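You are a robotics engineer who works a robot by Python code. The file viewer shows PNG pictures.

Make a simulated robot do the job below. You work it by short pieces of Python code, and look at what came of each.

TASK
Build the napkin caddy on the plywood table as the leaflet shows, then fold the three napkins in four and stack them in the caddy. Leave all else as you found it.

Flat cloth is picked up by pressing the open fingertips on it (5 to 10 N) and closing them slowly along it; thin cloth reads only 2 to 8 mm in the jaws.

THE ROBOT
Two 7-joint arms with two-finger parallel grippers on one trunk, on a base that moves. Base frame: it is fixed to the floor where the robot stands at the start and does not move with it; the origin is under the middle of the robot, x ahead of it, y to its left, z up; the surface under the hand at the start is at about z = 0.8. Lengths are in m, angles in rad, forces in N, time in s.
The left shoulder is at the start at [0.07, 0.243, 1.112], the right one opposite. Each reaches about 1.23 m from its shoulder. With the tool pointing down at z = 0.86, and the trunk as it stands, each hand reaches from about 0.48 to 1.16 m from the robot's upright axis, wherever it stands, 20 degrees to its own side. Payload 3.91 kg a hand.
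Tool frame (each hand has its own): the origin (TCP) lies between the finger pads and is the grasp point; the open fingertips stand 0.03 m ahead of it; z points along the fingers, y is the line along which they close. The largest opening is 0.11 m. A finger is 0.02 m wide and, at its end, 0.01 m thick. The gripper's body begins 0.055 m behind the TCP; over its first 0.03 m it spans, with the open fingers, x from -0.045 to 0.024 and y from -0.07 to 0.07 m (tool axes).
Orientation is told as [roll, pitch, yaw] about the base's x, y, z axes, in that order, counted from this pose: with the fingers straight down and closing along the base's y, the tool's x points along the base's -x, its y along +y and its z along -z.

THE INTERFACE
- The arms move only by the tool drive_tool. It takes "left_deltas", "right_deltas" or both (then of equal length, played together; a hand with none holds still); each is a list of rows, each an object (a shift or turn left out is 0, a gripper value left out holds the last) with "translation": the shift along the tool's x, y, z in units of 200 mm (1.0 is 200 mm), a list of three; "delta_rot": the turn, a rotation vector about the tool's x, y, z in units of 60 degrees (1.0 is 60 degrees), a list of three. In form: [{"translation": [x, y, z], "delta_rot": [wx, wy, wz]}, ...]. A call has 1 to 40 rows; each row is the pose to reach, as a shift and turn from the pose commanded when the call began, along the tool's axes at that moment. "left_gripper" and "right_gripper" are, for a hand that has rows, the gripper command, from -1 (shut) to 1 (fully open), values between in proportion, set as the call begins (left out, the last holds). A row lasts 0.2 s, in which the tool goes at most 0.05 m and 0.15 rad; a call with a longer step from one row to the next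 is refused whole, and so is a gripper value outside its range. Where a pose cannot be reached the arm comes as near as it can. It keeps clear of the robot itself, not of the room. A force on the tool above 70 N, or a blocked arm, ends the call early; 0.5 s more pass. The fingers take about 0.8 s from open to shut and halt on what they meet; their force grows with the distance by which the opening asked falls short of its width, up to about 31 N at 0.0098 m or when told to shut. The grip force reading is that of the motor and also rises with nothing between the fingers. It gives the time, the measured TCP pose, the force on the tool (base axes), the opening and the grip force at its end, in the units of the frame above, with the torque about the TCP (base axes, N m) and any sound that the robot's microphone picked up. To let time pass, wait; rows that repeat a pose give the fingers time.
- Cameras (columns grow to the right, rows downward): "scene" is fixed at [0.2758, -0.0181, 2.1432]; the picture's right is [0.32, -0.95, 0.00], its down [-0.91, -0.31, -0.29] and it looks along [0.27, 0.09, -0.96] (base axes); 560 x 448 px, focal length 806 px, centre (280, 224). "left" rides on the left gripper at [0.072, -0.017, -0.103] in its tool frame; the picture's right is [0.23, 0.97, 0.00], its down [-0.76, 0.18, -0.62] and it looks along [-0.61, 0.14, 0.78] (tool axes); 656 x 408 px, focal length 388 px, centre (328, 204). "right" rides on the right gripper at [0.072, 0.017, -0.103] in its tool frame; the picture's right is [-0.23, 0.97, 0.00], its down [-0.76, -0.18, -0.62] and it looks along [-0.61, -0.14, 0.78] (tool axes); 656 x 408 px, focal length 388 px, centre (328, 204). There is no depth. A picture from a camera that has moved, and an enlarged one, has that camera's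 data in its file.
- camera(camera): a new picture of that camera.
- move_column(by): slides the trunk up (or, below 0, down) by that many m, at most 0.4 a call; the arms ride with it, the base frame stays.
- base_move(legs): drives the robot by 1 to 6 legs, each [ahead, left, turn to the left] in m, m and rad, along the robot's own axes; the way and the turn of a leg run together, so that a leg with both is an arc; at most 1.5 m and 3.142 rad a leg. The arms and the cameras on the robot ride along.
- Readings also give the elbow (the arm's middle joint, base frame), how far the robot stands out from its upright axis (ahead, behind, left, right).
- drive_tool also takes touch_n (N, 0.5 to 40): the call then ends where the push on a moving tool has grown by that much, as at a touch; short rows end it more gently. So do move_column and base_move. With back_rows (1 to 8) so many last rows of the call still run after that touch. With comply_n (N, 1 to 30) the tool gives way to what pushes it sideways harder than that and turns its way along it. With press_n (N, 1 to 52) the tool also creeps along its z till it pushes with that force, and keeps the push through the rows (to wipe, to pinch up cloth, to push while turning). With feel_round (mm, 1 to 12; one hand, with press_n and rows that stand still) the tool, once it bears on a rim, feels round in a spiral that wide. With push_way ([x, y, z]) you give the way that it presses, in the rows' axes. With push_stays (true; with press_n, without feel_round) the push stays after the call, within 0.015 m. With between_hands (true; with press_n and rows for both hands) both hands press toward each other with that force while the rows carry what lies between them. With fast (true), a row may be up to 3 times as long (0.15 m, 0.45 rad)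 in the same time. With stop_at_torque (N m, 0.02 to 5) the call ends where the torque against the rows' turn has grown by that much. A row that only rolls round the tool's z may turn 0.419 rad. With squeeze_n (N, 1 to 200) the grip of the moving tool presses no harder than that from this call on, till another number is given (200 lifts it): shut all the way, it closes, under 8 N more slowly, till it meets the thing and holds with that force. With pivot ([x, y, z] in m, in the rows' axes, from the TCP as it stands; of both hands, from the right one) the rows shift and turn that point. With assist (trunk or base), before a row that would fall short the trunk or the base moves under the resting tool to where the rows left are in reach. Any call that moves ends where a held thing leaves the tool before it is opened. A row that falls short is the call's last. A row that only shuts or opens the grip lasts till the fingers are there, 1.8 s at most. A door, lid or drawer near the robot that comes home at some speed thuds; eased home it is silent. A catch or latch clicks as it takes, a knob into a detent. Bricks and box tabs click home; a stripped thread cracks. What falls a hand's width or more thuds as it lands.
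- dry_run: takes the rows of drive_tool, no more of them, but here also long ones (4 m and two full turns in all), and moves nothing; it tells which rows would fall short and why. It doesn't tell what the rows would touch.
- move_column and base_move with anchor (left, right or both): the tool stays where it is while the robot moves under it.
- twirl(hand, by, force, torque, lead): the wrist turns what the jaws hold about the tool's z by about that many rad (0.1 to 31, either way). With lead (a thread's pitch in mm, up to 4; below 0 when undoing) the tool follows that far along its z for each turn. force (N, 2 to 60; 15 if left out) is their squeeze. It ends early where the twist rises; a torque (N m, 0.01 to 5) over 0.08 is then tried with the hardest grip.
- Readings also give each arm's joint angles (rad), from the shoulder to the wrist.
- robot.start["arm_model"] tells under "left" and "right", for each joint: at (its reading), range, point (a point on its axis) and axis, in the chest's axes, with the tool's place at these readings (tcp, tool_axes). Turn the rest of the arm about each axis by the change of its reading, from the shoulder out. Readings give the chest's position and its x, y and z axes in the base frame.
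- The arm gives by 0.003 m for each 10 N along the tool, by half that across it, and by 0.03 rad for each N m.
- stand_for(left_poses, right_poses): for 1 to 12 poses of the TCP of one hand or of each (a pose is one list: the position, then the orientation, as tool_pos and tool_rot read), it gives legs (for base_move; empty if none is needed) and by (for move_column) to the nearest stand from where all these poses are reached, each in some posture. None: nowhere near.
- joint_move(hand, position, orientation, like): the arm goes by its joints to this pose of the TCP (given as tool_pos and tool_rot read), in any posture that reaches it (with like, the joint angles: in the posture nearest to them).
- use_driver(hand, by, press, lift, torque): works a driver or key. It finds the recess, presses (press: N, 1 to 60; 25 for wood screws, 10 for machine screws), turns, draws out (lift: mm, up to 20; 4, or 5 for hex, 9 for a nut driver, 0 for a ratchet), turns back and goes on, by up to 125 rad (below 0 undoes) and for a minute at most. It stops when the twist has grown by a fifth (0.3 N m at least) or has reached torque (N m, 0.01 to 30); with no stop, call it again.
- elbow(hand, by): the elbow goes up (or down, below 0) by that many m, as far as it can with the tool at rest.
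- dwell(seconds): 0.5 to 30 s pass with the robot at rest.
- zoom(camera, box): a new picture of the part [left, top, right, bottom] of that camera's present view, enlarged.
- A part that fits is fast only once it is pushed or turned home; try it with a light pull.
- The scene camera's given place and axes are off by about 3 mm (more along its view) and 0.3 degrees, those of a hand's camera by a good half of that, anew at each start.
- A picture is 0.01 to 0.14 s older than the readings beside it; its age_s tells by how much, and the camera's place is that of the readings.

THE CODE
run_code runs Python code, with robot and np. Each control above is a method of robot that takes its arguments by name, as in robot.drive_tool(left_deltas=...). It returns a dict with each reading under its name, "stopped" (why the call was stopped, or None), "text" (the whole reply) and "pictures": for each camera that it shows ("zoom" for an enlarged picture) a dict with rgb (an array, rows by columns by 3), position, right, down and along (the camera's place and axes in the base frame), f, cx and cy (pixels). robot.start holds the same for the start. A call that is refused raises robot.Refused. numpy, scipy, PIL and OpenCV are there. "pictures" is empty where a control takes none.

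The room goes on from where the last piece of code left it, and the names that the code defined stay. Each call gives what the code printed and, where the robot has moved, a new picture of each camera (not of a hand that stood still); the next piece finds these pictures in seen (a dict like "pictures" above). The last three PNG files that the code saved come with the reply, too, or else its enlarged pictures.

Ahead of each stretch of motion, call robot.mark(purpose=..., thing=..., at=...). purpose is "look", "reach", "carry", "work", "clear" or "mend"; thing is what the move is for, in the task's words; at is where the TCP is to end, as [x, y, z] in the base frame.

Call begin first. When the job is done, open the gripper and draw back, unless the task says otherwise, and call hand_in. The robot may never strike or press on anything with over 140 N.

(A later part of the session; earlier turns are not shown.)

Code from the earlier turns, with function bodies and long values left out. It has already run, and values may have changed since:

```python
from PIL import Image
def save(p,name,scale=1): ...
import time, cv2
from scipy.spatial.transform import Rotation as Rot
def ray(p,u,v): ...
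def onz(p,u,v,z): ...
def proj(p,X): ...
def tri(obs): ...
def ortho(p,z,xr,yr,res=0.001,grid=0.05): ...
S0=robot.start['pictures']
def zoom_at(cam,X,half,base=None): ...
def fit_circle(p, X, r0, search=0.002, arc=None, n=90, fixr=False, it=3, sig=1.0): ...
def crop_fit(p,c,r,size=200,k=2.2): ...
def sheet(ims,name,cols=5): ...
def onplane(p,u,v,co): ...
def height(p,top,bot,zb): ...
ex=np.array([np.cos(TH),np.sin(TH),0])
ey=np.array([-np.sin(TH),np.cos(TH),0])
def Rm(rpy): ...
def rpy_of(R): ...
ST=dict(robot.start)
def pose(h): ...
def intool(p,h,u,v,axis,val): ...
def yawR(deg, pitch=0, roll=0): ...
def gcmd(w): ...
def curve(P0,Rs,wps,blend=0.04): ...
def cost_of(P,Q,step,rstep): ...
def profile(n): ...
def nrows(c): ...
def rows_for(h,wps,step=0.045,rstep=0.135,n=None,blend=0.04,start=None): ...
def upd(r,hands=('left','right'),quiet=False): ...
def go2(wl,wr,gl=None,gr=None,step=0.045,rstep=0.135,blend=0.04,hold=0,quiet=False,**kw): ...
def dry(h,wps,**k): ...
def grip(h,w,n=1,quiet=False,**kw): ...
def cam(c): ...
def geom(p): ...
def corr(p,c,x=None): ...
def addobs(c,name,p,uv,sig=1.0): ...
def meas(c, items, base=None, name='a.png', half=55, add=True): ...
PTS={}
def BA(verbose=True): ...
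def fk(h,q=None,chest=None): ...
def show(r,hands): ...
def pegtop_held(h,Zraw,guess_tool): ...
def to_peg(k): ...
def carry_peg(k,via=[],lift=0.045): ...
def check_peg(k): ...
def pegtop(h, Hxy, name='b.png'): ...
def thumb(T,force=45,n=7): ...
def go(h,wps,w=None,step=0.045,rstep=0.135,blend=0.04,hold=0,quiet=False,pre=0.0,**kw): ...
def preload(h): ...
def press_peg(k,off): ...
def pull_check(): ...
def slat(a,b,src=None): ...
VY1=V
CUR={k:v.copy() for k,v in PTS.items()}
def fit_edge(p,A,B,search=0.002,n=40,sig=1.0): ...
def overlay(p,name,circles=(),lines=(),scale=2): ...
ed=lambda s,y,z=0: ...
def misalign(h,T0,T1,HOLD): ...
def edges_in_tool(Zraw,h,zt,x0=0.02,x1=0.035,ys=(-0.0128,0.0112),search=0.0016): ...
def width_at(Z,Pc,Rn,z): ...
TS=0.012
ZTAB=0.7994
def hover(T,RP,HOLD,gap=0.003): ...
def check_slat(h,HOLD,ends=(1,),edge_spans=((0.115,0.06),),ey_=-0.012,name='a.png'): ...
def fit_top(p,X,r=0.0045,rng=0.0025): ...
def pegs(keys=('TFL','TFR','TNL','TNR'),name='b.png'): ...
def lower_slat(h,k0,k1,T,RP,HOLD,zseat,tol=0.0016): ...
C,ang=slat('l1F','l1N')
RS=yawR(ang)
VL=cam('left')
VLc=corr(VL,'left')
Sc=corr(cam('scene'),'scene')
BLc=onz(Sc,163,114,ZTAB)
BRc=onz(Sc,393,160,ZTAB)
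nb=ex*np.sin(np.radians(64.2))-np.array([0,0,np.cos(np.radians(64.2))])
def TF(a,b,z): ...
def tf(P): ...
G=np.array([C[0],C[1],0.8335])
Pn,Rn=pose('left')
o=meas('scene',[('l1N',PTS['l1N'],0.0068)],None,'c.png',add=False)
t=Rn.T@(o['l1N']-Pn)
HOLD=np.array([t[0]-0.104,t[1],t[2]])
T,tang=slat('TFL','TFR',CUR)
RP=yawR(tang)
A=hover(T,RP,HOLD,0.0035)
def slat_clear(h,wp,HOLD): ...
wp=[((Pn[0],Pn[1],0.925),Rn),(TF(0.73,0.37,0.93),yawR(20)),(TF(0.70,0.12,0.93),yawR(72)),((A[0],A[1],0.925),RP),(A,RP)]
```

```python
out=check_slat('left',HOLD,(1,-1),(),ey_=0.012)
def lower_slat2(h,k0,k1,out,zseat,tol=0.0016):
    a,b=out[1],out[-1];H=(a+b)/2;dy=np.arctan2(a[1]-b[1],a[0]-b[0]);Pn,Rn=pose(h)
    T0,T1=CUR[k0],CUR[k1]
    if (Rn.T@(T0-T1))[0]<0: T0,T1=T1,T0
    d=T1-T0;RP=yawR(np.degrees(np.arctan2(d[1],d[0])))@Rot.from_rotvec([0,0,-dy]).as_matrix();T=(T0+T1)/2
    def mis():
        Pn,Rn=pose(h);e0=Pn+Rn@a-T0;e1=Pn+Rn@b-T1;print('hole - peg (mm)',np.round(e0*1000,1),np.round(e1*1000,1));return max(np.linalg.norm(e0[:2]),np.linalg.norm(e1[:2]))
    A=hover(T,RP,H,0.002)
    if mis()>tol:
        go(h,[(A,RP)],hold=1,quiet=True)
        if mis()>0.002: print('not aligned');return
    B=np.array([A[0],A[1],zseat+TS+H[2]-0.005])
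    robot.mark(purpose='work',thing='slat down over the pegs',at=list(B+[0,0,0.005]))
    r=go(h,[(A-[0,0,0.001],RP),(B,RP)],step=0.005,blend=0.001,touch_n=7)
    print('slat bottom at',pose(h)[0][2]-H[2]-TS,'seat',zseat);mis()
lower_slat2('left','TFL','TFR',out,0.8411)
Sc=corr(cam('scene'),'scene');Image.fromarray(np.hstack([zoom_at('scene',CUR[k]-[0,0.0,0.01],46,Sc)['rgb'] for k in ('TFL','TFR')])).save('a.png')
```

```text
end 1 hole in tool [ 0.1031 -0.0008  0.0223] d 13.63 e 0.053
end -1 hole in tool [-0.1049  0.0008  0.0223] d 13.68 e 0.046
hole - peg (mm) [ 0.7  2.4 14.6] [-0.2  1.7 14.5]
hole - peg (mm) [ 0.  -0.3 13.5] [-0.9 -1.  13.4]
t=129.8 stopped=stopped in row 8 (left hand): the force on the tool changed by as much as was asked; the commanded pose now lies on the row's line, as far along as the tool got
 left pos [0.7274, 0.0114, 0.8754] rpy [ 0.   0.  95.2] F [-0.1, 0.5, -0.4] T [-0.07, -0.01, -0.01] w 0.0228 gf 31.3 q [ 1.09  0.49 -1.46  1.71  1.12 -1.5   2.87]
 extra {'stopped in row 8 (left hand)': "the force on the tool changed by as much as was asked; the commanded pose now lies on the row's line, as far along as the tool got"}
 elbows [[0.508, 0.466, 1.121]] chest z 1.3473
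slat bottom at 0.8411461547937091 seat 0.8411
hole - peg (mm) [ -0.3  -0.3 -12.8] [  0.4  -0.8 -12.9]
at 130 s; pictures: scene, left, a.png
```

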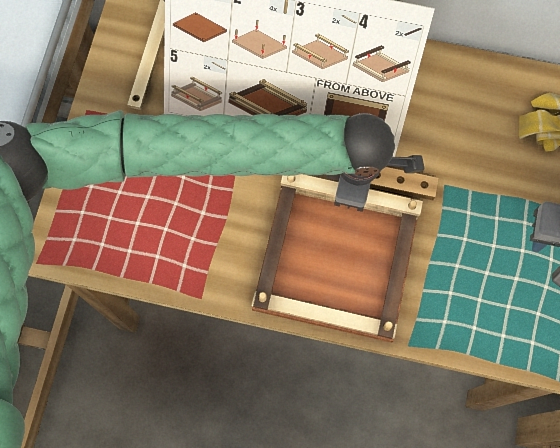

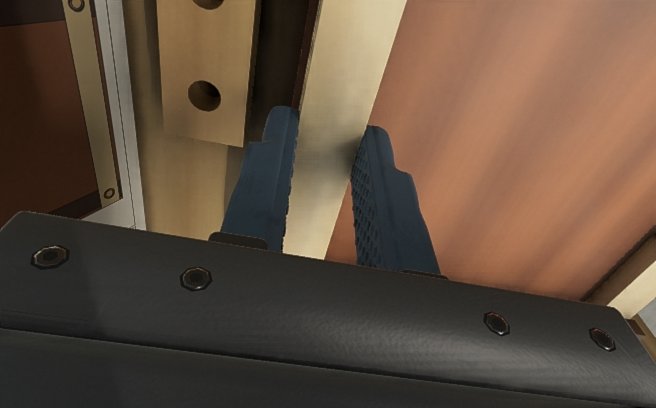

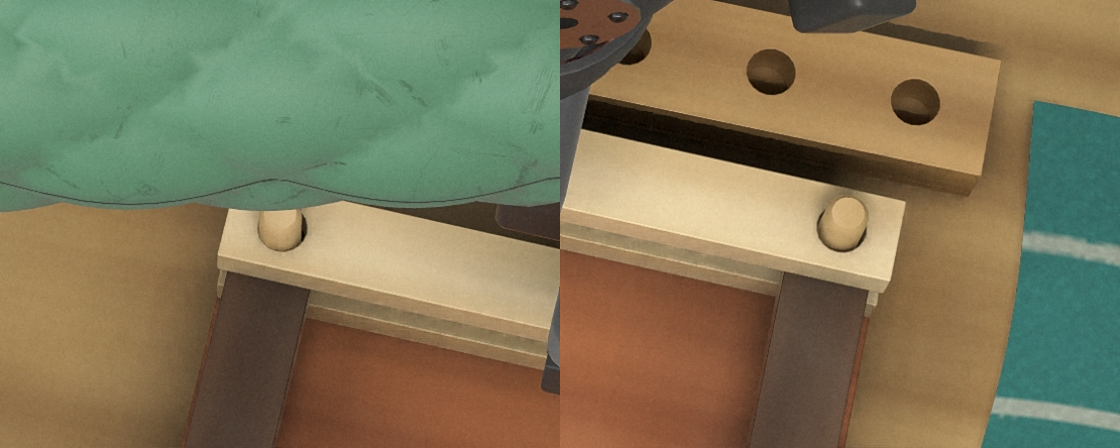

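```python
C2,ang2=slat('l2F','l2N');RS2=Rot.from_rotvec(-ex*np.radians(9)).as_matrix()@yawR(ang2);print(C2,ang2,tf(RS2[:,2]))
tip=np.array([C2[0],C2[1],ZTAB+0.0060]);G2=tip-0.03*RS2[:,2];print(G2,tf(G2))
Pn,Rn=pose('left');Pre=G2-0.045*RS2[:,2]
wp=[((Pn[0],Pn[1],0.935),Rn),(TF(0.72,0.20,0.94),yawR(55)),(TF(0.77,0.39,0.93),yawR(15)),(TF(0.91,0.385,0.90),RS2),(Pre,RS2)]
dry('left',wp+[(G2,RS2)])
robot.mark(purpose='clear',thing='light slat',at=[Pn[0],Pn[1],0.935])
grip('left',0.035,quiet=True)
robot.mark(purpose='reach',thing='light slat',at=list(G2))
r=go('left',wp,step=0.042,blend=0.035)
r=go('left',[(G2,RS2)],step=0.006,touch_n=5)
```

```text
[0.8899 0.4433 0.8114] 4.991036606870474 [-0.     -0.1564 -0.9877]
[0.8894 0.448  0.835 ] [0.933  0.3482 0.835 ]
every row is in reach
t=135.2 stopped=None
 left pos [0.888, 0.4545, 0.8787] rpy [-9.  -0.1  5. ] F [-0.3, 0.3, -0.2] T [-0.06, -0.04, 0.01] w 0.0348 gf 0.1 q [ 1.16  0.88 -1.43  1.27  1.52 -1.24  0.44]
 elbows [[0.415, 0.635, 1.204]] chest z 1.347
t=137.5 stopped=None
 left pos [0.889, 0.4477, 0.8346] rpy [-9.  -0.1  5. ] F [0.1, 0.1, 0.2] T [-0.02, 0.03, 0.0] w 0.0348 gf 0.0 q [ 1.13  0.84 -1.45  1.21  1.51 -1.19  0.42]
 elbows [[0.422, 0.621, 1.186]] chest z 1.3478
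at 138 s; pictures: scene, left
```

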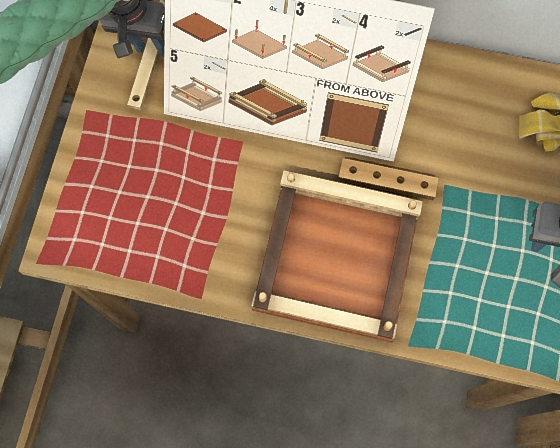

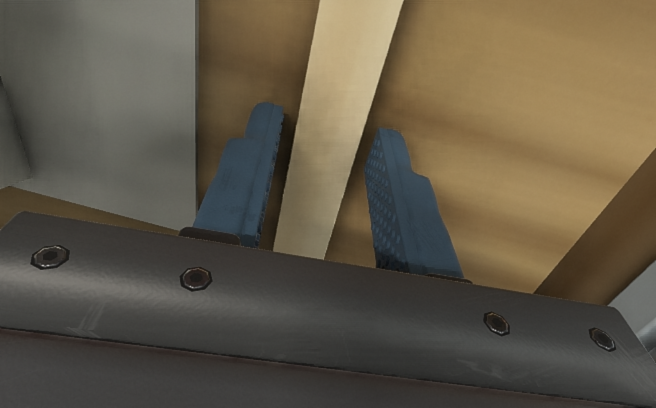

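```python
r=grip('left',0)
Pn,Rn=pose('left')
o=meas('scene',[('l2N',PTS['l2N']+[0,0,0.0018],0.0068)],None,'c.png',add=False);t=Rn.T@(o['l2N']-Pn);print('hole in tool',t)
HOLD=np.array([t[0]-0.104,0.0,0.0220]);print(HOLD)
pegs(('TNL','TNR'))
T,tang=slat('TNR','TNL',CUR);RP=yawR(tang);A=hover(T,RP,HOLD,0.004);print(T,tang)
wp=[(TF(0.925,0.385,0.905),Rn),(TF(0.69,0.36,0.93),yawR(0)),(TF(0.56,0.08,0.93),yawR(-62)),((A[0],A[1],0.925),RP),(A,RP)]
print('clearance to the leaflet',slat_clear('left',wp,HOLD));dry('left',wp)
robot.mark(purpose='carry',thing='light slat onto the near pegs',at=[A[0],A[1],0.875])
r=go('left',wp,step=0.04,blend=0.03,hold=1)
out=check_slat('left',HOLD,(1,-1),((0.115,0.05),(-0.04,-0.11)),ey_=-0.012)
```

```text
t=138.1 stopped=None
 left pos [0.8892, 0.4476, 0.8347] rpy [-9.  0.  5.] F [0.0, 0.2, 0.2] T [-0.02, 0.05, 0.0] w 0.0236 gf 31.2 q [ 1.13  0.84 -1.45  1.21  1.51 -1.19  0.42]
 extra {'left_mean force': [0.04, 0.08, 0.2], 'right_mean force': [-0.17, -0.36, -0.43]}
 elbows [[0.423, 0.621, 1.186]] chest z 1.3478
l2N [0.7857 0.4339 0.8132] d 13.63 e 0.050
hole in tool [ 0.1043 -0.0012  0.022 ]
[0.0003 0.     0.022 ]
TNL [0.5095 0.0944 0.866 ] [-0. -0.  0.]
TNR [ 0.5303 -0.1113  0.866 ] [0.1 0.  0. ]
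[ 0.5199 -0.0084  0.866 ] -84.22437947288842
clearance to the leaflet 0.06688771335561794
every row is in reach
t=142.9 stopped=None
 left pos [0.5204, -0.0095, 0.9031] rpy [  0.1  -0.2 -83.8] F [-0.4, 0.1, -0.6] T [-0.01, -0.05, 0.0] w 0.0236 gf 30.6 q [ 1.18  0.54 -1.71  2.14  1.09 -1.47  0.18]
 elbows [[0.515, 0.4891, 1.162]] chest z 1.3479
end 1 hole in tool [ 0.1041 -0.0014  0.022 ] d 13.86 e 0.019
 edge [ 0.1153 -0.0136  0.022 ] [ 0.0503 -0.0132  0.022 ] 0.061
end -1 hole in tool [-0.1034 -0.0005  0.022 ] d 13.71 e 0.068
 edge [-0.0397 -0.0127  0.022 ] [-0.1097 -0.0127  0.022 ] 0.063
at 143 s; pictures: scene, left, c.png, b.png, a.png
```

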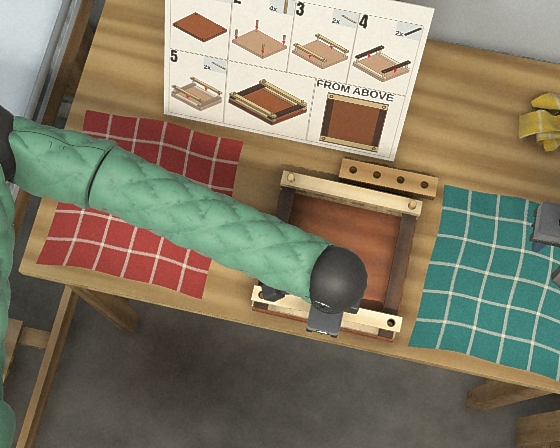

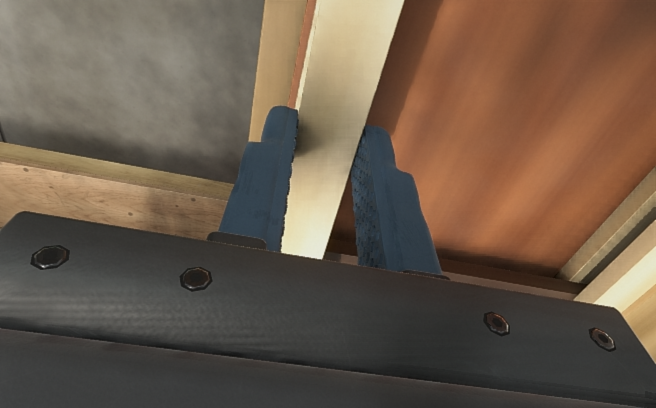

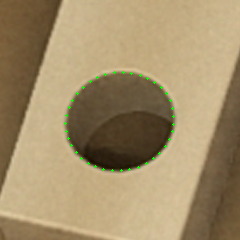

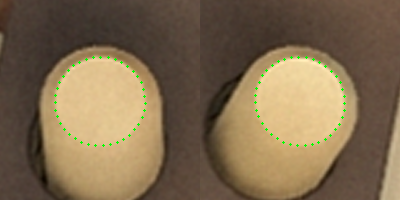

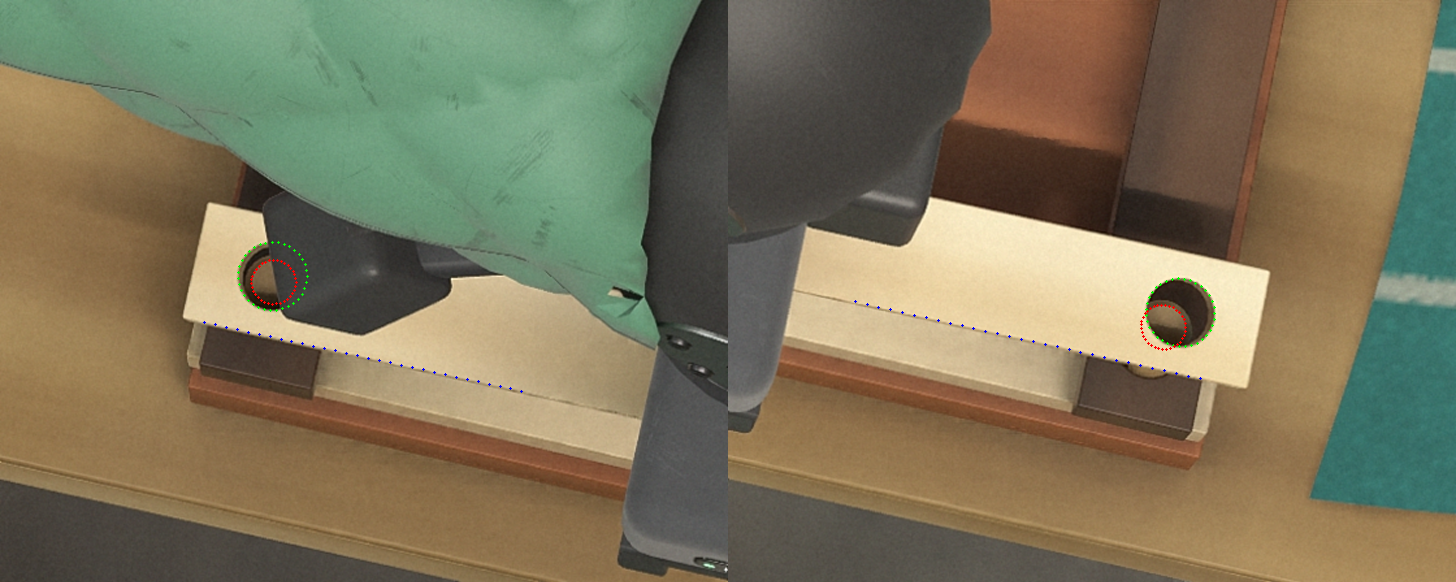

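```python
Pn,Rn=pose('left');Sc=corr(cam('scene'),'scene');Hc=Pn+Rn@out[-1]
Z=corr(zoom_at('scene',Hc,46,Sc),'scene');ims=[]
n_t=RS2.T@np.array([0,0,1.]);print(n_t,Rn@n_t)
for deg in (0,5,9,12):
    n=Rn@np.array([0,-np.sin(np.radians(deg))*np.sign(-n_t[1]),-np.cos(np.radians(deg))])
    ims.append(crop_fit(Z,Hc-0.012*n,0.0069,330,1.9))
sheet(ims,'a.png',4)
```

```text
[-0.0035 -0.1564 -0.9877] [-0.1575 -0.0166  0.9874]
at 143 s; pictures: a.png
```

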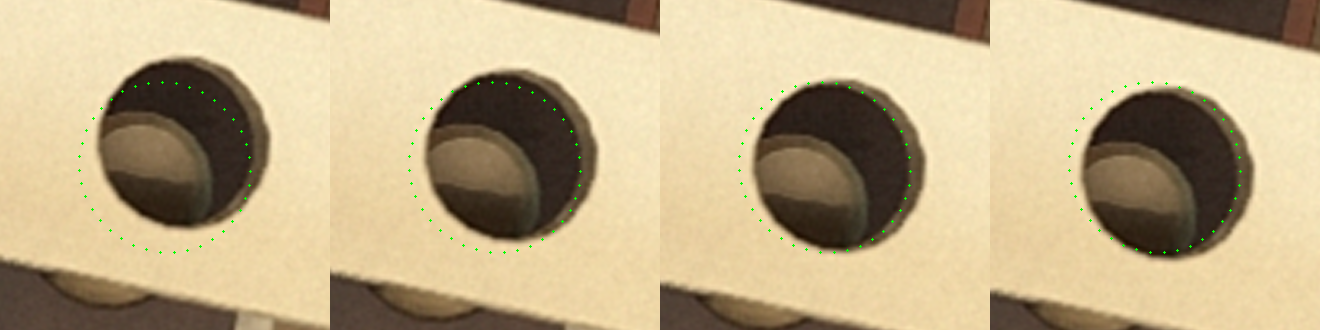

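```python
a,b=out[1],out[-1];H=(a+b)/2
xs=(a-b)/np.linalg.norm(a-b);zs=np.array([0,np.sin(np.radians(7.5)),np.cos(np.radians(7.5))]);ys=np.cross(zs,xs);ys/=np.linalg.norm(ys);zs=np.cross(xs,ys);S=np.c_[xs,ys,zs]
RP=yawR(tang)@S.T;A=hover(T,RP,H,0.0025)
r=go('left',[(A,RP)],rstep=0.07,hold=1)
Pn,Rn=pose('left');print('hole - peg',(Pn+Rn@a-CUR['TNL'])*1000,(Pn+Rn@b-CUR['TNR'])*1000)
Sc=corr(cam('scene'),'scene');ims=[]
for k,t in (('TNL',a),('TNR',b)):
    Z=corr(zoom_at('scene',Pn+Rn@t,46,Sc),'scene');c,rr,e,_=fit_circle(Z,Pn+Rn@t,0.0068,0.0012);print(k,(c-CUR[k])*1000,rr*2,e);ims.append(crop_fit(Z,c,rr,400,3))
sheet(ims,'a.png',2)
```

```text
t=144.5 stopped=None
 left pos [0.5242, -0.0078, 0.9023] rpy [ -7.4   0.  -84.8] F [0.0, 0.2, -0.9] T [-0.03, 0.0, 0.0] w 0.0236 gf 31.0 q [ 1.18  0.55 -1.68  2.09  1.24 -1.46  0.09]
 elbows [[0.512, 0.492, 1.16]] chest z 1.3479
hole - peg [ 1.0863  1.0756 14.6797] [-0.04    0.1551 14.5677]
TNL [ 0.7504  1.0477 14.6797] 0.013658171570772091 0.05750202612422117
TNR [-0.1092  0.0749 14.5677] 0.01357212759611973 0.052132698056520016
at 145 s; pictures: scene, left, a.png
```

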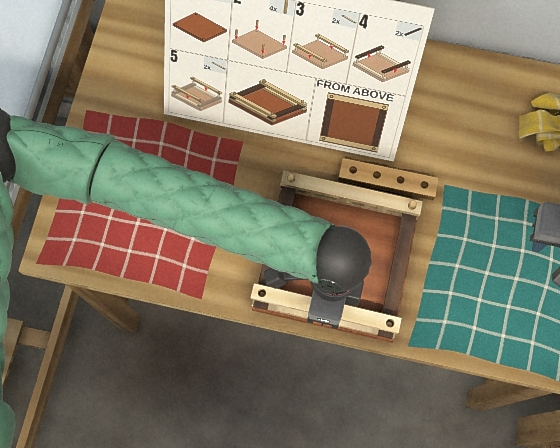

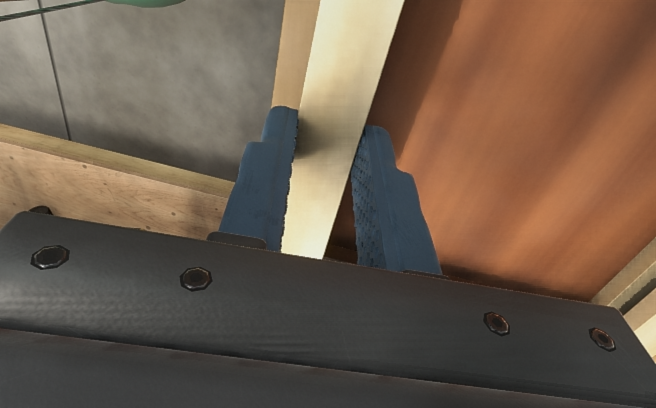

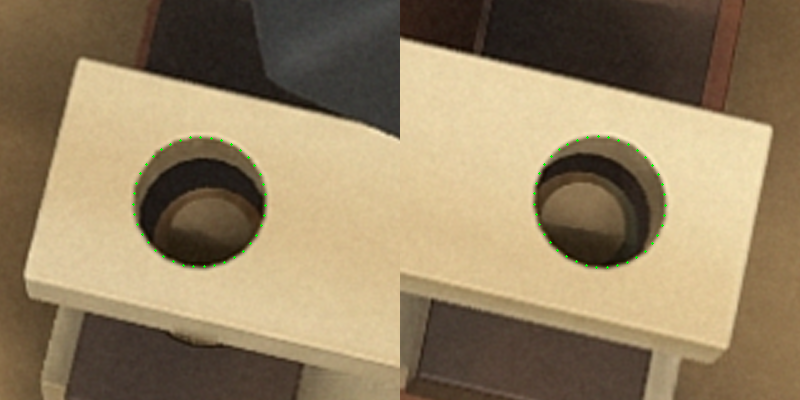

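```python
B=A.copy();B[2]=0.8411+TS-(RP@H)[2]-0.005
robot.mark(purpose='work',thing='slat down over the pegs',at=list(B+[0,0,0.005]))
r=go('left',[(A-[0,0,0.001],RP),(B,RP)],step=0.005,blend=0.001,touch_n=7)
Pn,Rn=pose('left');print('slat bottom',(Pn+Rn@H)[2]-TS)
Sc=corr(cam('scene'),'scene');Image.fromarray(np.hstack([zoom_at('scene',CUR[k]-[0,0.0,0.01],46,Sc)['rgb'] for k in ('TNL','TNR')])).save('a.png')
```

```text
t=146.5 stopped=stopped in row 8 (left hand): the force on the tool changed by as much as was asked; the commanded pose now lies on the row's line, as far along as the tool got
 left pos [0.5236, -0.0087, 0.8768] rpy [ -7.5   0.1 -84.3] F [-0.7, 0.1, 1.1] T [-0.02, -0.03, 0.0] w 0.0236 gf 31.2 q [ 1.14  0.54 -1.69  2.06  1.21 -1.44  0.09]
 extra {'stopped in row 8 (left hand)': "the force on the tool changed by as much as was asked; the commanded pose now lies on the row's line, as far along as the tool got"}
 elbows [[0.508, 0.49, 1.145]] chest z 1.3478
slat bottom 0.8431155860187166
at 147 s; pictures: scene, left, a.png
```

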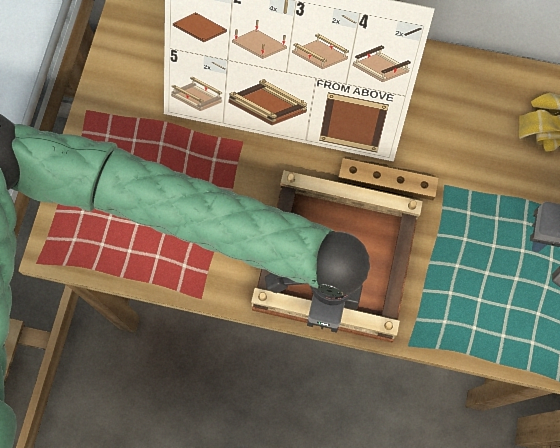

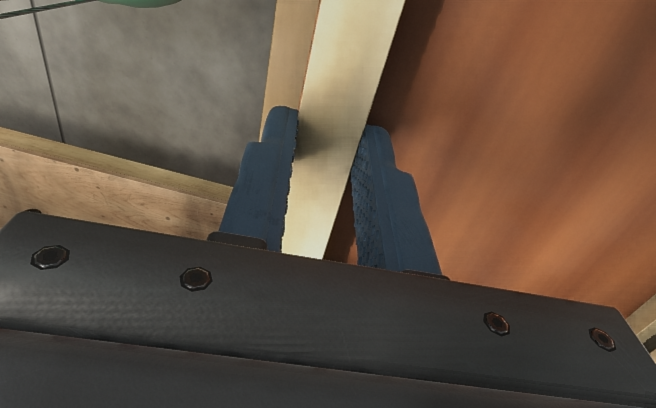

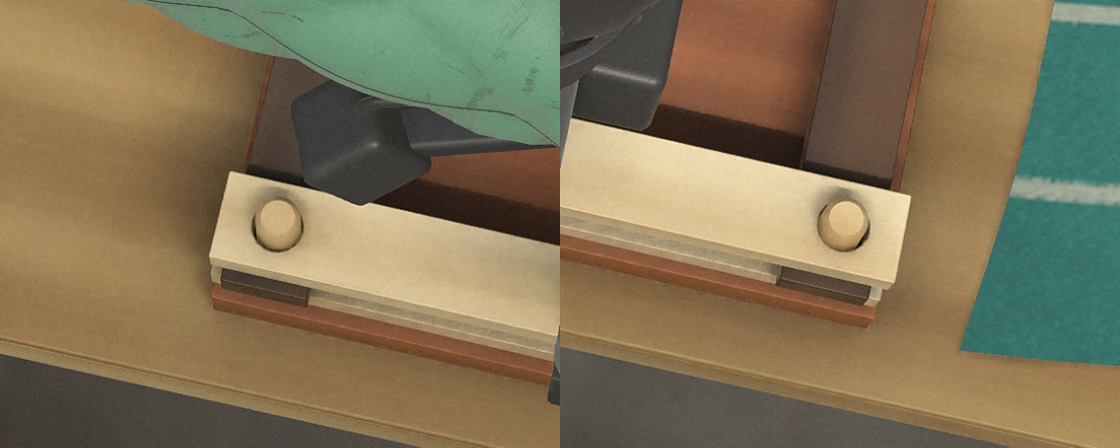

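```python
def ortho_t(p,z,ar,br,res=0.0005,grid=0.05,marks=()):
    # top view in table axes: up is ex, left is ey
    As=np.arange(ar[1],ar[0],-res);Bs=np.arange(br[1],br[0],-res);B,A=np.meshgrid(Bs,As)
    P=A[...,None]*ex+B[...,None]*ey+np.array([0,0,z]);uv=proj(p,P).astype(np.float32)-0.5
    im=np.ascontiguousarray(cv2.remap(p['rgb'],uv[...,0],uv[...,1],cv2.INTER_CUBIC))
    if grid:
        ov=im.copy()
        for a in np.arange(np.ceil(ar[0]/grid)*grid,ar[1],grid):
            r_=int(round((ar[1]-a)/res));cv2.line(ov,(0,r_),(im.shape[1],r_),(0,0,255),1)
            for t in (im,ov):cv2.putText(t,'%.2f'%a,(0,r_-2),0,0.45,(255,255,255),1)
        for b in np.arange(np.ceil(br[0]/grid)*grid,br[1],grid):
            c_=int(round((br[1]-b)/res));cv2.line(ov,(c_,0),(c_,im.shape[0]),(0,0,255),1)
            for t in (im,ov):cv2.putText(t,'%.2f'%b,(c_+2,12),0,0.45,(255,255,255),1)
        im=cv2.addWeighted(im,0.7,ov,0.3,0)
    for m in marks: cv2.circle(im,(int((br[1]-m[1])/res),int((ar[1]-m[0])/res)),4,(0,255,0),1)
    return im
S0c=corr(S0['scene'],'scene')
Image.fromarray(ortho_t(S0c,0.801,(0.46,0.86),(0.08,0.50))).save('a.png')
i1=ortho_t(S0c,0.801,(0.46,0.86),(-0.54,-0.14));i2=ortho_t(corr(VY1,'right'),0.801,(0.46,0.86),(-0.54,-0.14))
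Image.fromarray(np.hstack([i1,i2])).save('b.png')
print({k:tf(CUR[k]) for k in ('TFL','TFR','TNL','TNR')})
```

```text
{'TFL': array([0.725 , 0.0376, 0.866 ]), 'TFR': array([ 0.7235, -0.1709,  0.866 ]), 'TNL': array([0.5168, 0.0382, 0.866 ]), 'TNR': array([ 0.515 , -0.1685,  0.866 ])}
at 147 s; pictures: a.png, b.png
```

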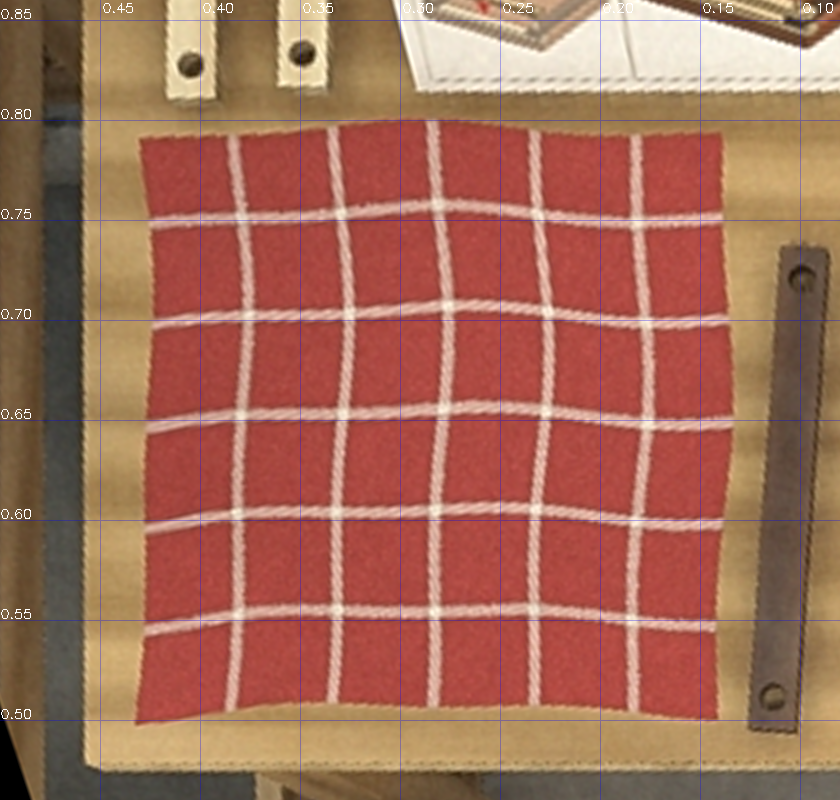

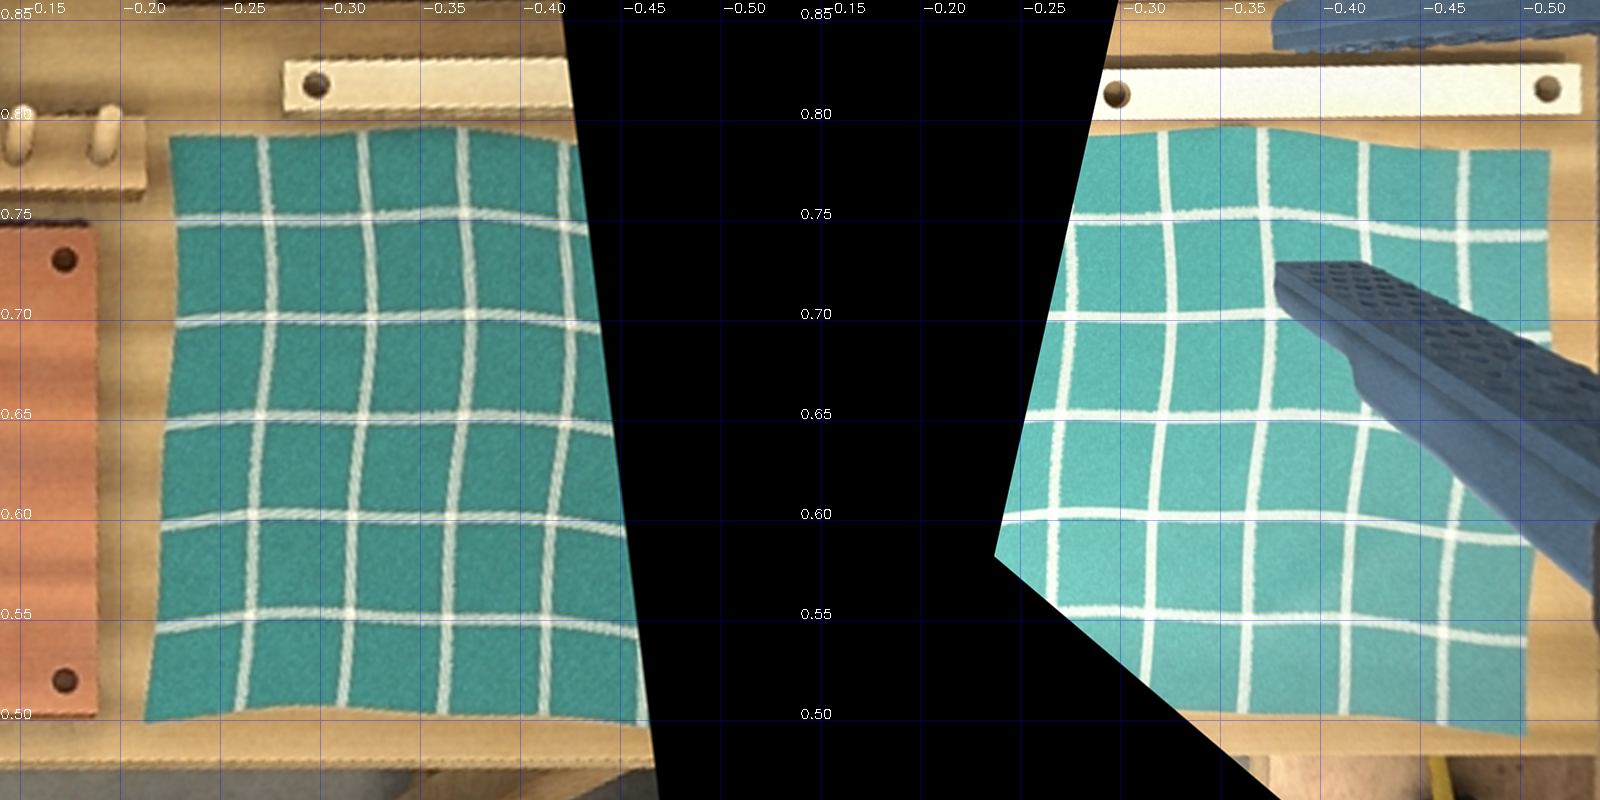

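```python
def TR(yaw=0,lean_a=0,lean_b=0):
    # tool orientation in table axes; lean_a / lean_b: the hand's top leans toward +ex / +ey (degrees)
    return Rot.from_rotvec(ey*np.radians(lean_a)).as_matrix()@Rot.from_rotvec(-ex*np.radians(lean_b)).as_matrix()@yawR(6.27+yaw)
def tipT(a,b,z,R): return (TF(a,b,z)-0.03*R[:,2],R)
def tip(h): P,R=pose(h);return tf(P+0.03*R[:,2])
RC=TR(-90);Pl,Rl=pose('left')
robot.mark(purpose='clear',thing='light slat',at=[Pl[0],Pl[1],0.93])
grip('left',0.036,quiet=True)
wl=[(Pl+[0,0,0.06],Rl),tipT(0.766,0.410,0.89,RC),tipT(0.766,0.410,0.812,RC)]
wr=[tipT(0.755,0.14,0.92,RC),tipT(0.768,0.160,0.87,RC),tipT(0.768,0.160,0.812,RC)]
print(robot.dry_run(left_deltas=rows_for('left',wl,n=20),right_deltas=rows_for('right',wr,n=20))['text'])
robot.mark(purpose='reach',thing='red napkin',at=list(wl[-1][0]))
r=go2(wl,wr,blend=0.03,step=0.042)
print(tip('left'),tip('right'))
```

```text
every row is in reach
t=151.7 stopped=None
 left pos [0.7172, 0.4903, 0.8425] rpy [  0.1  -0.1 -83.8] F [-0.2, 0.1, -0.5] T [-0.04, -0.01, 0.01] w 0.0356 gf 0.0 q [ 1.18  1.13 -1.64  1.69  1.33 -1.16 -0.85]
 right pos [0.7452, 0.2445, 0.8409] rpy [  0.   -0.1 -83.7] F [0.0, 0.0, -0.4] T [0.0, 0.01, 0.0] w 0.0358 gf 0.1 q [ 1.23  0.03 -1.71  1.28 -1.87  1.34 -0.36]
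 elbows [[0.312, 0.716, 1.245], [0.579, -0.22, 1.163]] chest z 1.3481
[0.7665 0.409  0.8125] [0.7674 0.1616 0.8109]
at 152 s; pictures: scene, right, left
```

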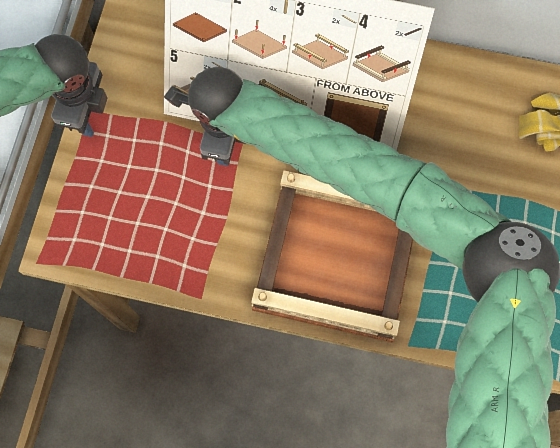

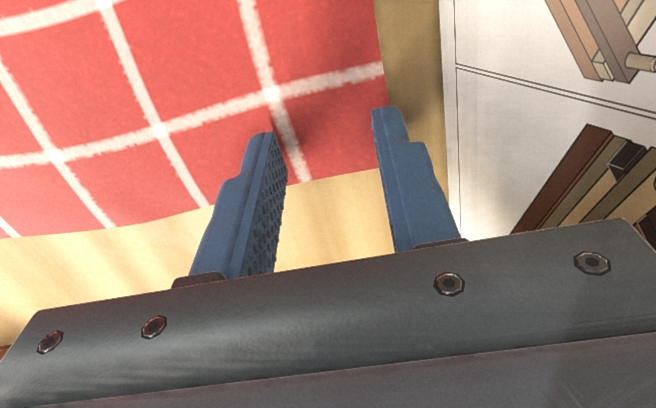

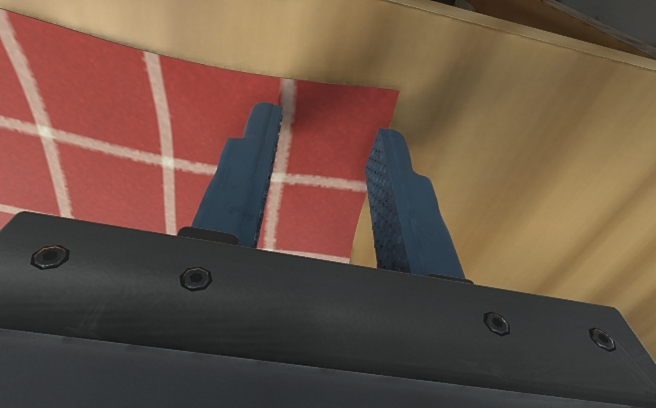

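```python
robot.mark(purpose='reach',thing='pinch the red napkin',at=list(tipT(0.766,0.410,0.80,RC)[0]))
r=upd(robot.drive_tool(left_deltas=[{}]*7,right_deltas=[{}]*7,press_n=7))
print(tip('left'),tip('right'))
```

```text
t=153.3 stopped=None
 left pos [0.7177, 0.4907, 0.8312] rpy [  0.1   0.  -83.9] F [-0.9, 0.7, 7.4] T [-0.02, 0.06, 0.0] w 0.0356 gf 0.0 q [ 1.16  1.12 -1.64  1.67  1.33 -1.15 -0.86]
 right pos [0.7454, 0.2445, 0.8312] rpy [  0.1  -0.2 -83.7] F [-0.9, -2.3, 9.0] T [-0.04, -0.01, -0.01] w 0.0358 gf 0.1 q [ 1.22  0.02 -1.71  1.26 -1.88  1.33 -0.37]
 extra {'left_mean force': [-0.26, 0.49, 1.89], 'right_mean force': [-0.19, -0.78, 2.72]}
 elbows [[0.315, 0.713, 1.24], [0.576, -0.216, 1.158]] chest z 1.3484
[0.7671 0.4094 0.8012] [0.7677 0.1615 0.8012]
at 153 s; pictures: scene, right, left
```

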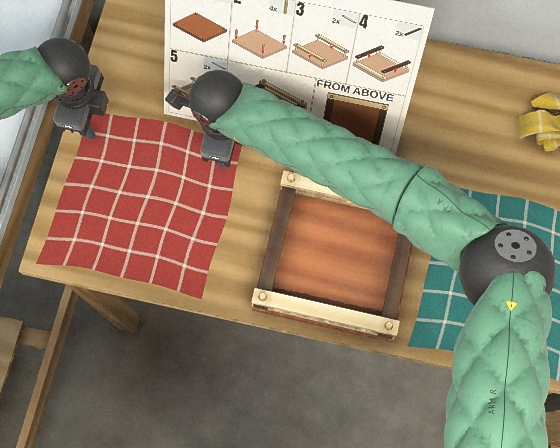

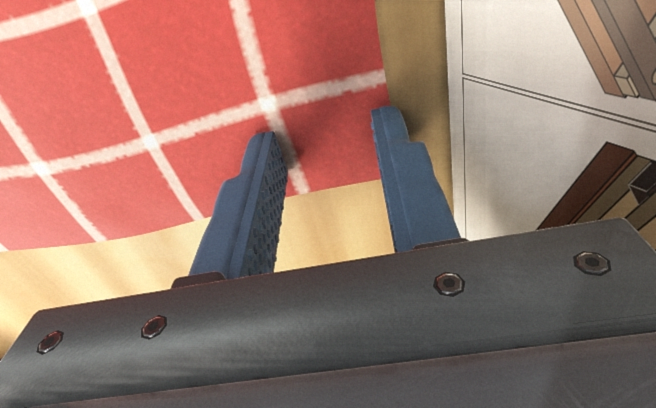

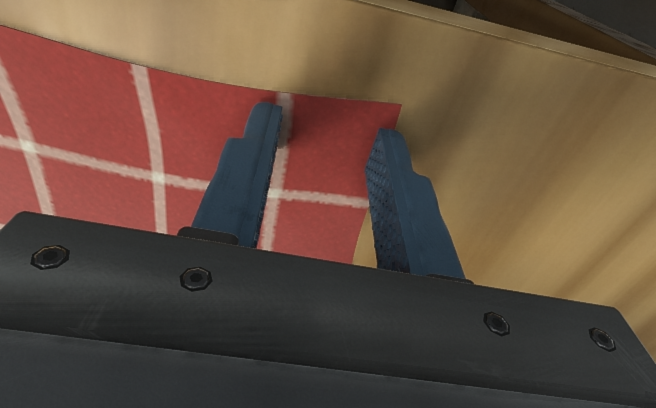

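```python
r=upd(robot.drive_tool(left_deltas=[{}]*7,right_deltas=[{}]*7,left_gripper=-1,right_gripper=-1,press_n=7,squeeze_n=25))
print(tip('left'),tip('right'))
def handviews(name='a.png',hs=('left','right'),box=[190,20,470,230]):
    Image.fromarray(np.hstack([robot.zoom(camera=h,box=box)['pictures']['zoom']['rgb'] for h in hs])).save(name)
handviews()
```

```text
t=155.9 stopped=None
 left pos [0.7179, 0.4906, 0.8312] rpy [  0.1  -0.2 -83.9] F [0.5, 1.0, 7.3] T [-0.01, -0.04, -0.01] w 0.0018 gf 28.6 q [ 1.16  1.12 -1.64  1.67  1.33 -1.15 -0.86]
 right pos [0.7456, 0.2451, 0.8312] rpy [  0.2  -0.3 -83.7] F [0.6, 0.5, 6.7] T [0.03, -0.02, -0.01] w 0.0020 gf 25.4 q [ 1.22  0.02 -1.71  1.26 -1.88  1.33 -0.37]
 extra {'left_mean force': [-0.12, 0.36, 6.96], 'right_mean force': [0.41, 0.46, 6.69]}
 elbows [[0.315, 0.714, 1.24], [0.577, -0.215, 1.158]] chest z 1.3481
[0.7672 0.4092 0.8012] [0.768  0.1621 0.8012]
at 156 s; pictures: scene, right, left, a.png
```

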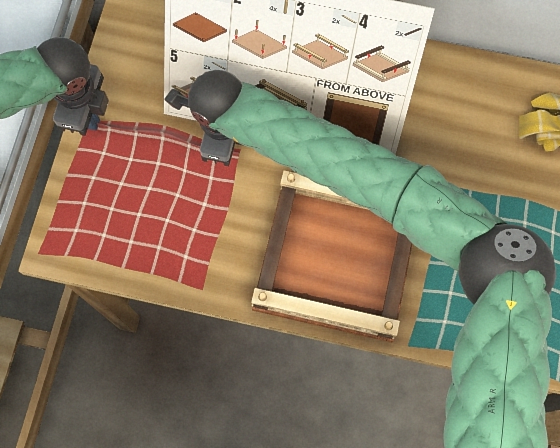

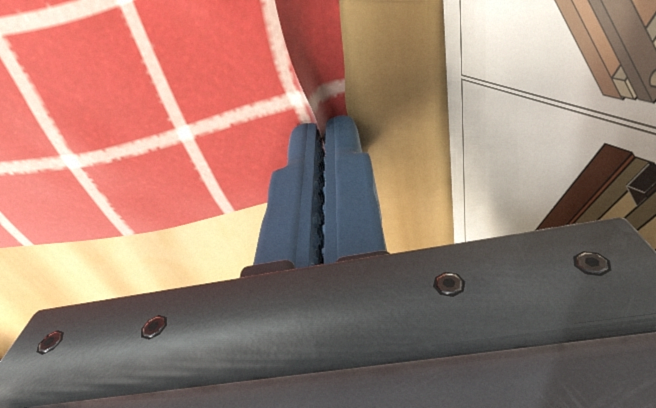

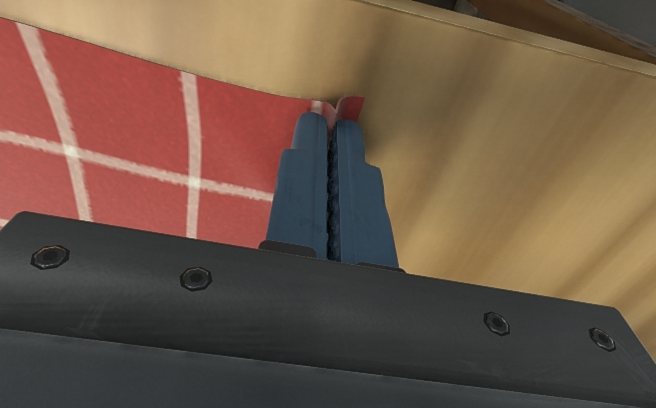

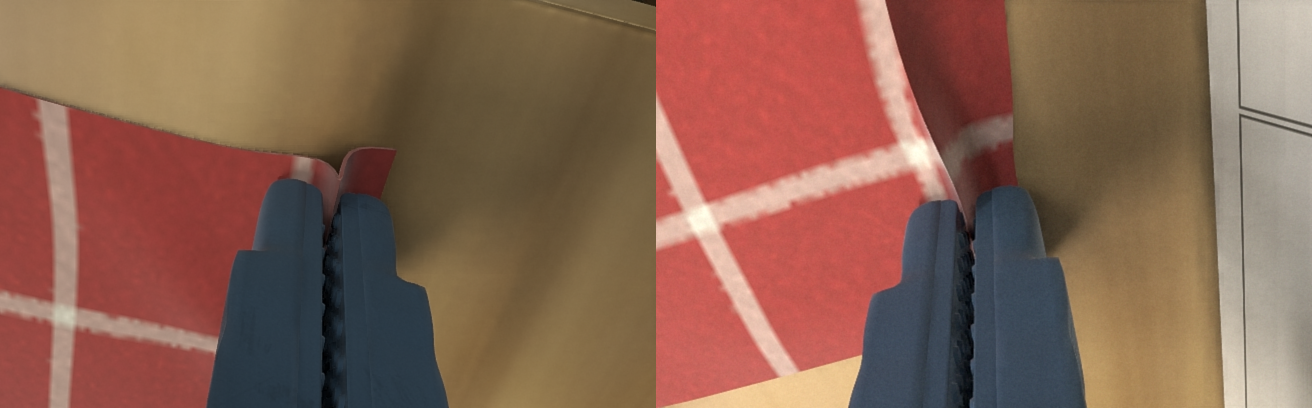

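```python
def swivel_frame(S,W):
    n=(W-S)/np.linalg.norm(W-S);u=np.cross(n,[0,0,1.]);u/=np.linalg.norm(u);v=np.cross(u,n);return n,u,v
def shoulder(h): return np.array(ST['chest position'])+[0.066,0.242 if h=='left' else -0.242,-0.003]
def wrist(P,R): return np.array(P)-0.19*R[:,2]
def elbow_pred(h,P,R,dsw=0):
    S=shoulder(h);W0=wrist(*pose(h));E0=np.array(ST[h+'_elbow']);l1=np.linalg.norm(E0-S);l2=np.linalg.norm(E0-W0)
    n,u,v=swivel_frame(S,W0);sw=np.arctan2((E0-S)@v,(E0-S)@u)+np.radians(dsw)
    W=wrist(P,R);n,u,v=swivel_frame(S,W);d=np.linalg.norm(W-S);x=(l1*l1-l2*l2+d*d)/(2*d);rr=np.sqrt(max(l1*l1-x*x,0))
    return S+n*x+rr*(u*np.cos(sw)+v*np.sin(sw))
for lean in (0,-20,-35):
    print(lean,elbow_pred('left',*tipT(0.556,0.41,0.812,TR(-90,lean))),elbow_pred('right',*tipT(0.556,0.162,0.812,TR(-90,lean))))
def top(ar,br,name='a.png',z=0.802,res=0.0005,marks=()):
    Sc=corr(cam('scene'),'scene');cs=np.array([TF(a,b,z) for a in ar for b in br]);uv=proj(Sc,cs)
    box=[int(max(0,uv[:,0].min())),int(max(0,uv[:,1].min())),int(min(560,uv[:,0].max()+1)),int(min(448,uv[:,1].max()+1))]
    Z=corr(robot.zoom(camera='scene',box=box)['pictures']['zoom'],'scene');im=ortho_t(Z,z,ar,br,res,marks=marks)
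    if name: Image.fromarray(im).save(name)
    return im
top((0.46,0.86),(0.08,0.50));
```

```text
0 [0.1564 0.7666 1.2487] [ 0.5749 -0.271   1.1546]
-20 [0.0927 0.77   1.2369] [ 0.5718 -0.2669  1.1459]
-35 [0.0462 0.7646 1.2165] [ 0.5665 -0.256   1.1319]
at 156 s; pictures: a.png
```

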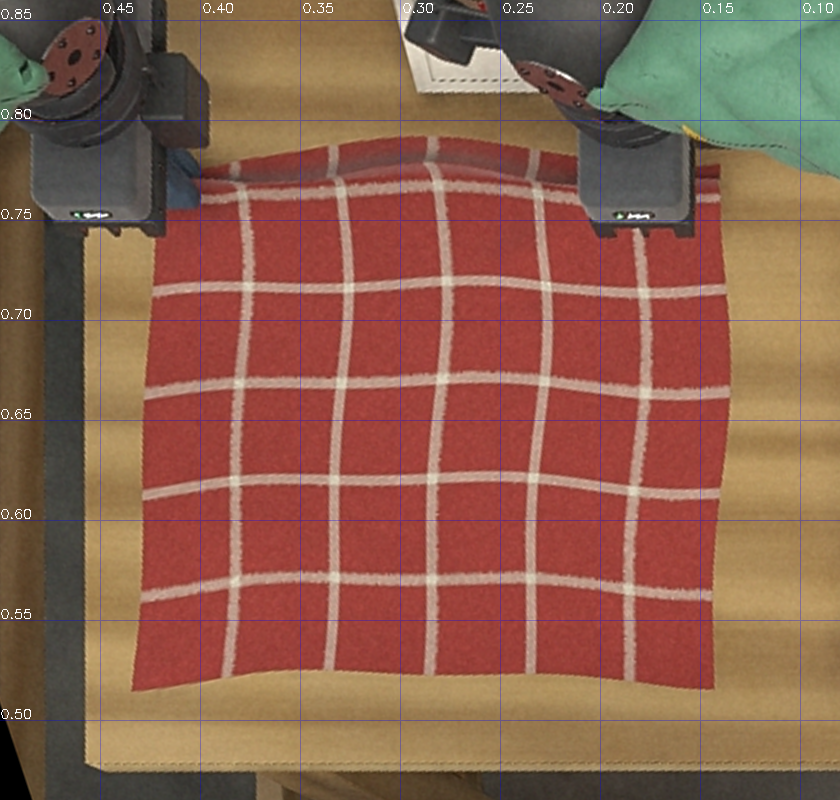

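```python
def go2(wl,wr,gl=None,gr=None,step=0.045,rstep=0.135,blend=0.04,hold=0,quiet=False,pre=(0,0),**kw):
    st={h:(pose(h)[0]-[0,0,p],pose(h)[1]) for h,p in zip(('left','right'),pre)}
    n=max(len(rows_for('left',wl,step,rstep,blend=blend,start=st['left'])),len(rows_for('right',wr,step,rstep,blend=blend,start=st['right'])))
    L=rows_for('left',wl,step,rstep,n,blend,st['left']);Rr=rows_for('right',wr,step,rstep,n,blend,st['right'])
    a={'left_deltas':L+[L[-1]]*hold,'right_deltas':Rr+[Rr[-1]]*hold}
    if gl is not None:a['left_gripper']=gcmd(gl)
    if gr is not None:a['right_gripper']=gcmd(gr)
    if kw.pop('dry',False):
        a.pop('left_gripper',None);a.pop('right_gripper',None);print(robot.dry_run(**a)['text']);return
    return upd(robot.drive_tool(**a,**kw),['left','right'],quiet)
arc=[(0.760,0.820,0),(0.742,0.848,-3),(0.70,0.885,-10),(0.655,0.898,-16),(0.61,0.878,-22),(0.578,0.842,-25)]
wl=[tipT(a,0.4095+0.002*i/5,z,TR(-90,l)) for i,(a,z,l) in enumerate(arc)];wr=[tipT(a,0.162+0.002*i/5,z,TR(-90,l)) for i,(a,z,l) in enumerate(arc)]
go2(wl,wr,step=0.022,blend=0.02,dry=True)
robot.mark(purpose='work',thing='fold the red napkin in half',at=list(tipT(0.556,0.411,0.812,TR(-90,-25))[0]))
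r=go2(wl,wr,step=0.022,blend=0.02,pre=(preload('left'),preload('right')))
print(tip('left'),tip('right'));top((0.46,0.86),(0.08,0.50));
```

```text
every row is in reach
t=159.1 stopped=None
 left pos [0.5168, 0.4705, 0.8703] rpy [ 24.7   0.2 -83.6] F [0.1, -0.2, -0.4] T [0.01, 0.02, 0.0] w 0.0018 gf 27.9 q [ 0.96  1.48 -1.66  2.25  0.56 -0.91 -0.29]
 right pos [0.5435, 0.224, 0.8698] rpy [ 24.9   0.1 -83.7] F [0.3, 0.1, -1.1] T [-0.03, 0.03, -0.01] w 0.0020 gf 24.7 q [ 1.25  0.1  -1.89  1.9  -2.43  1.46  0.29]
 elbows [[0.138, 0.778, 1.297], [0.581, -0.26, 1.168]] chest z 1.3481
[0.5776 0.4114 0.843 ] [0.5774 0.1634 0.8426]
at 159 s; pictures: scene, right, left, a.png
```

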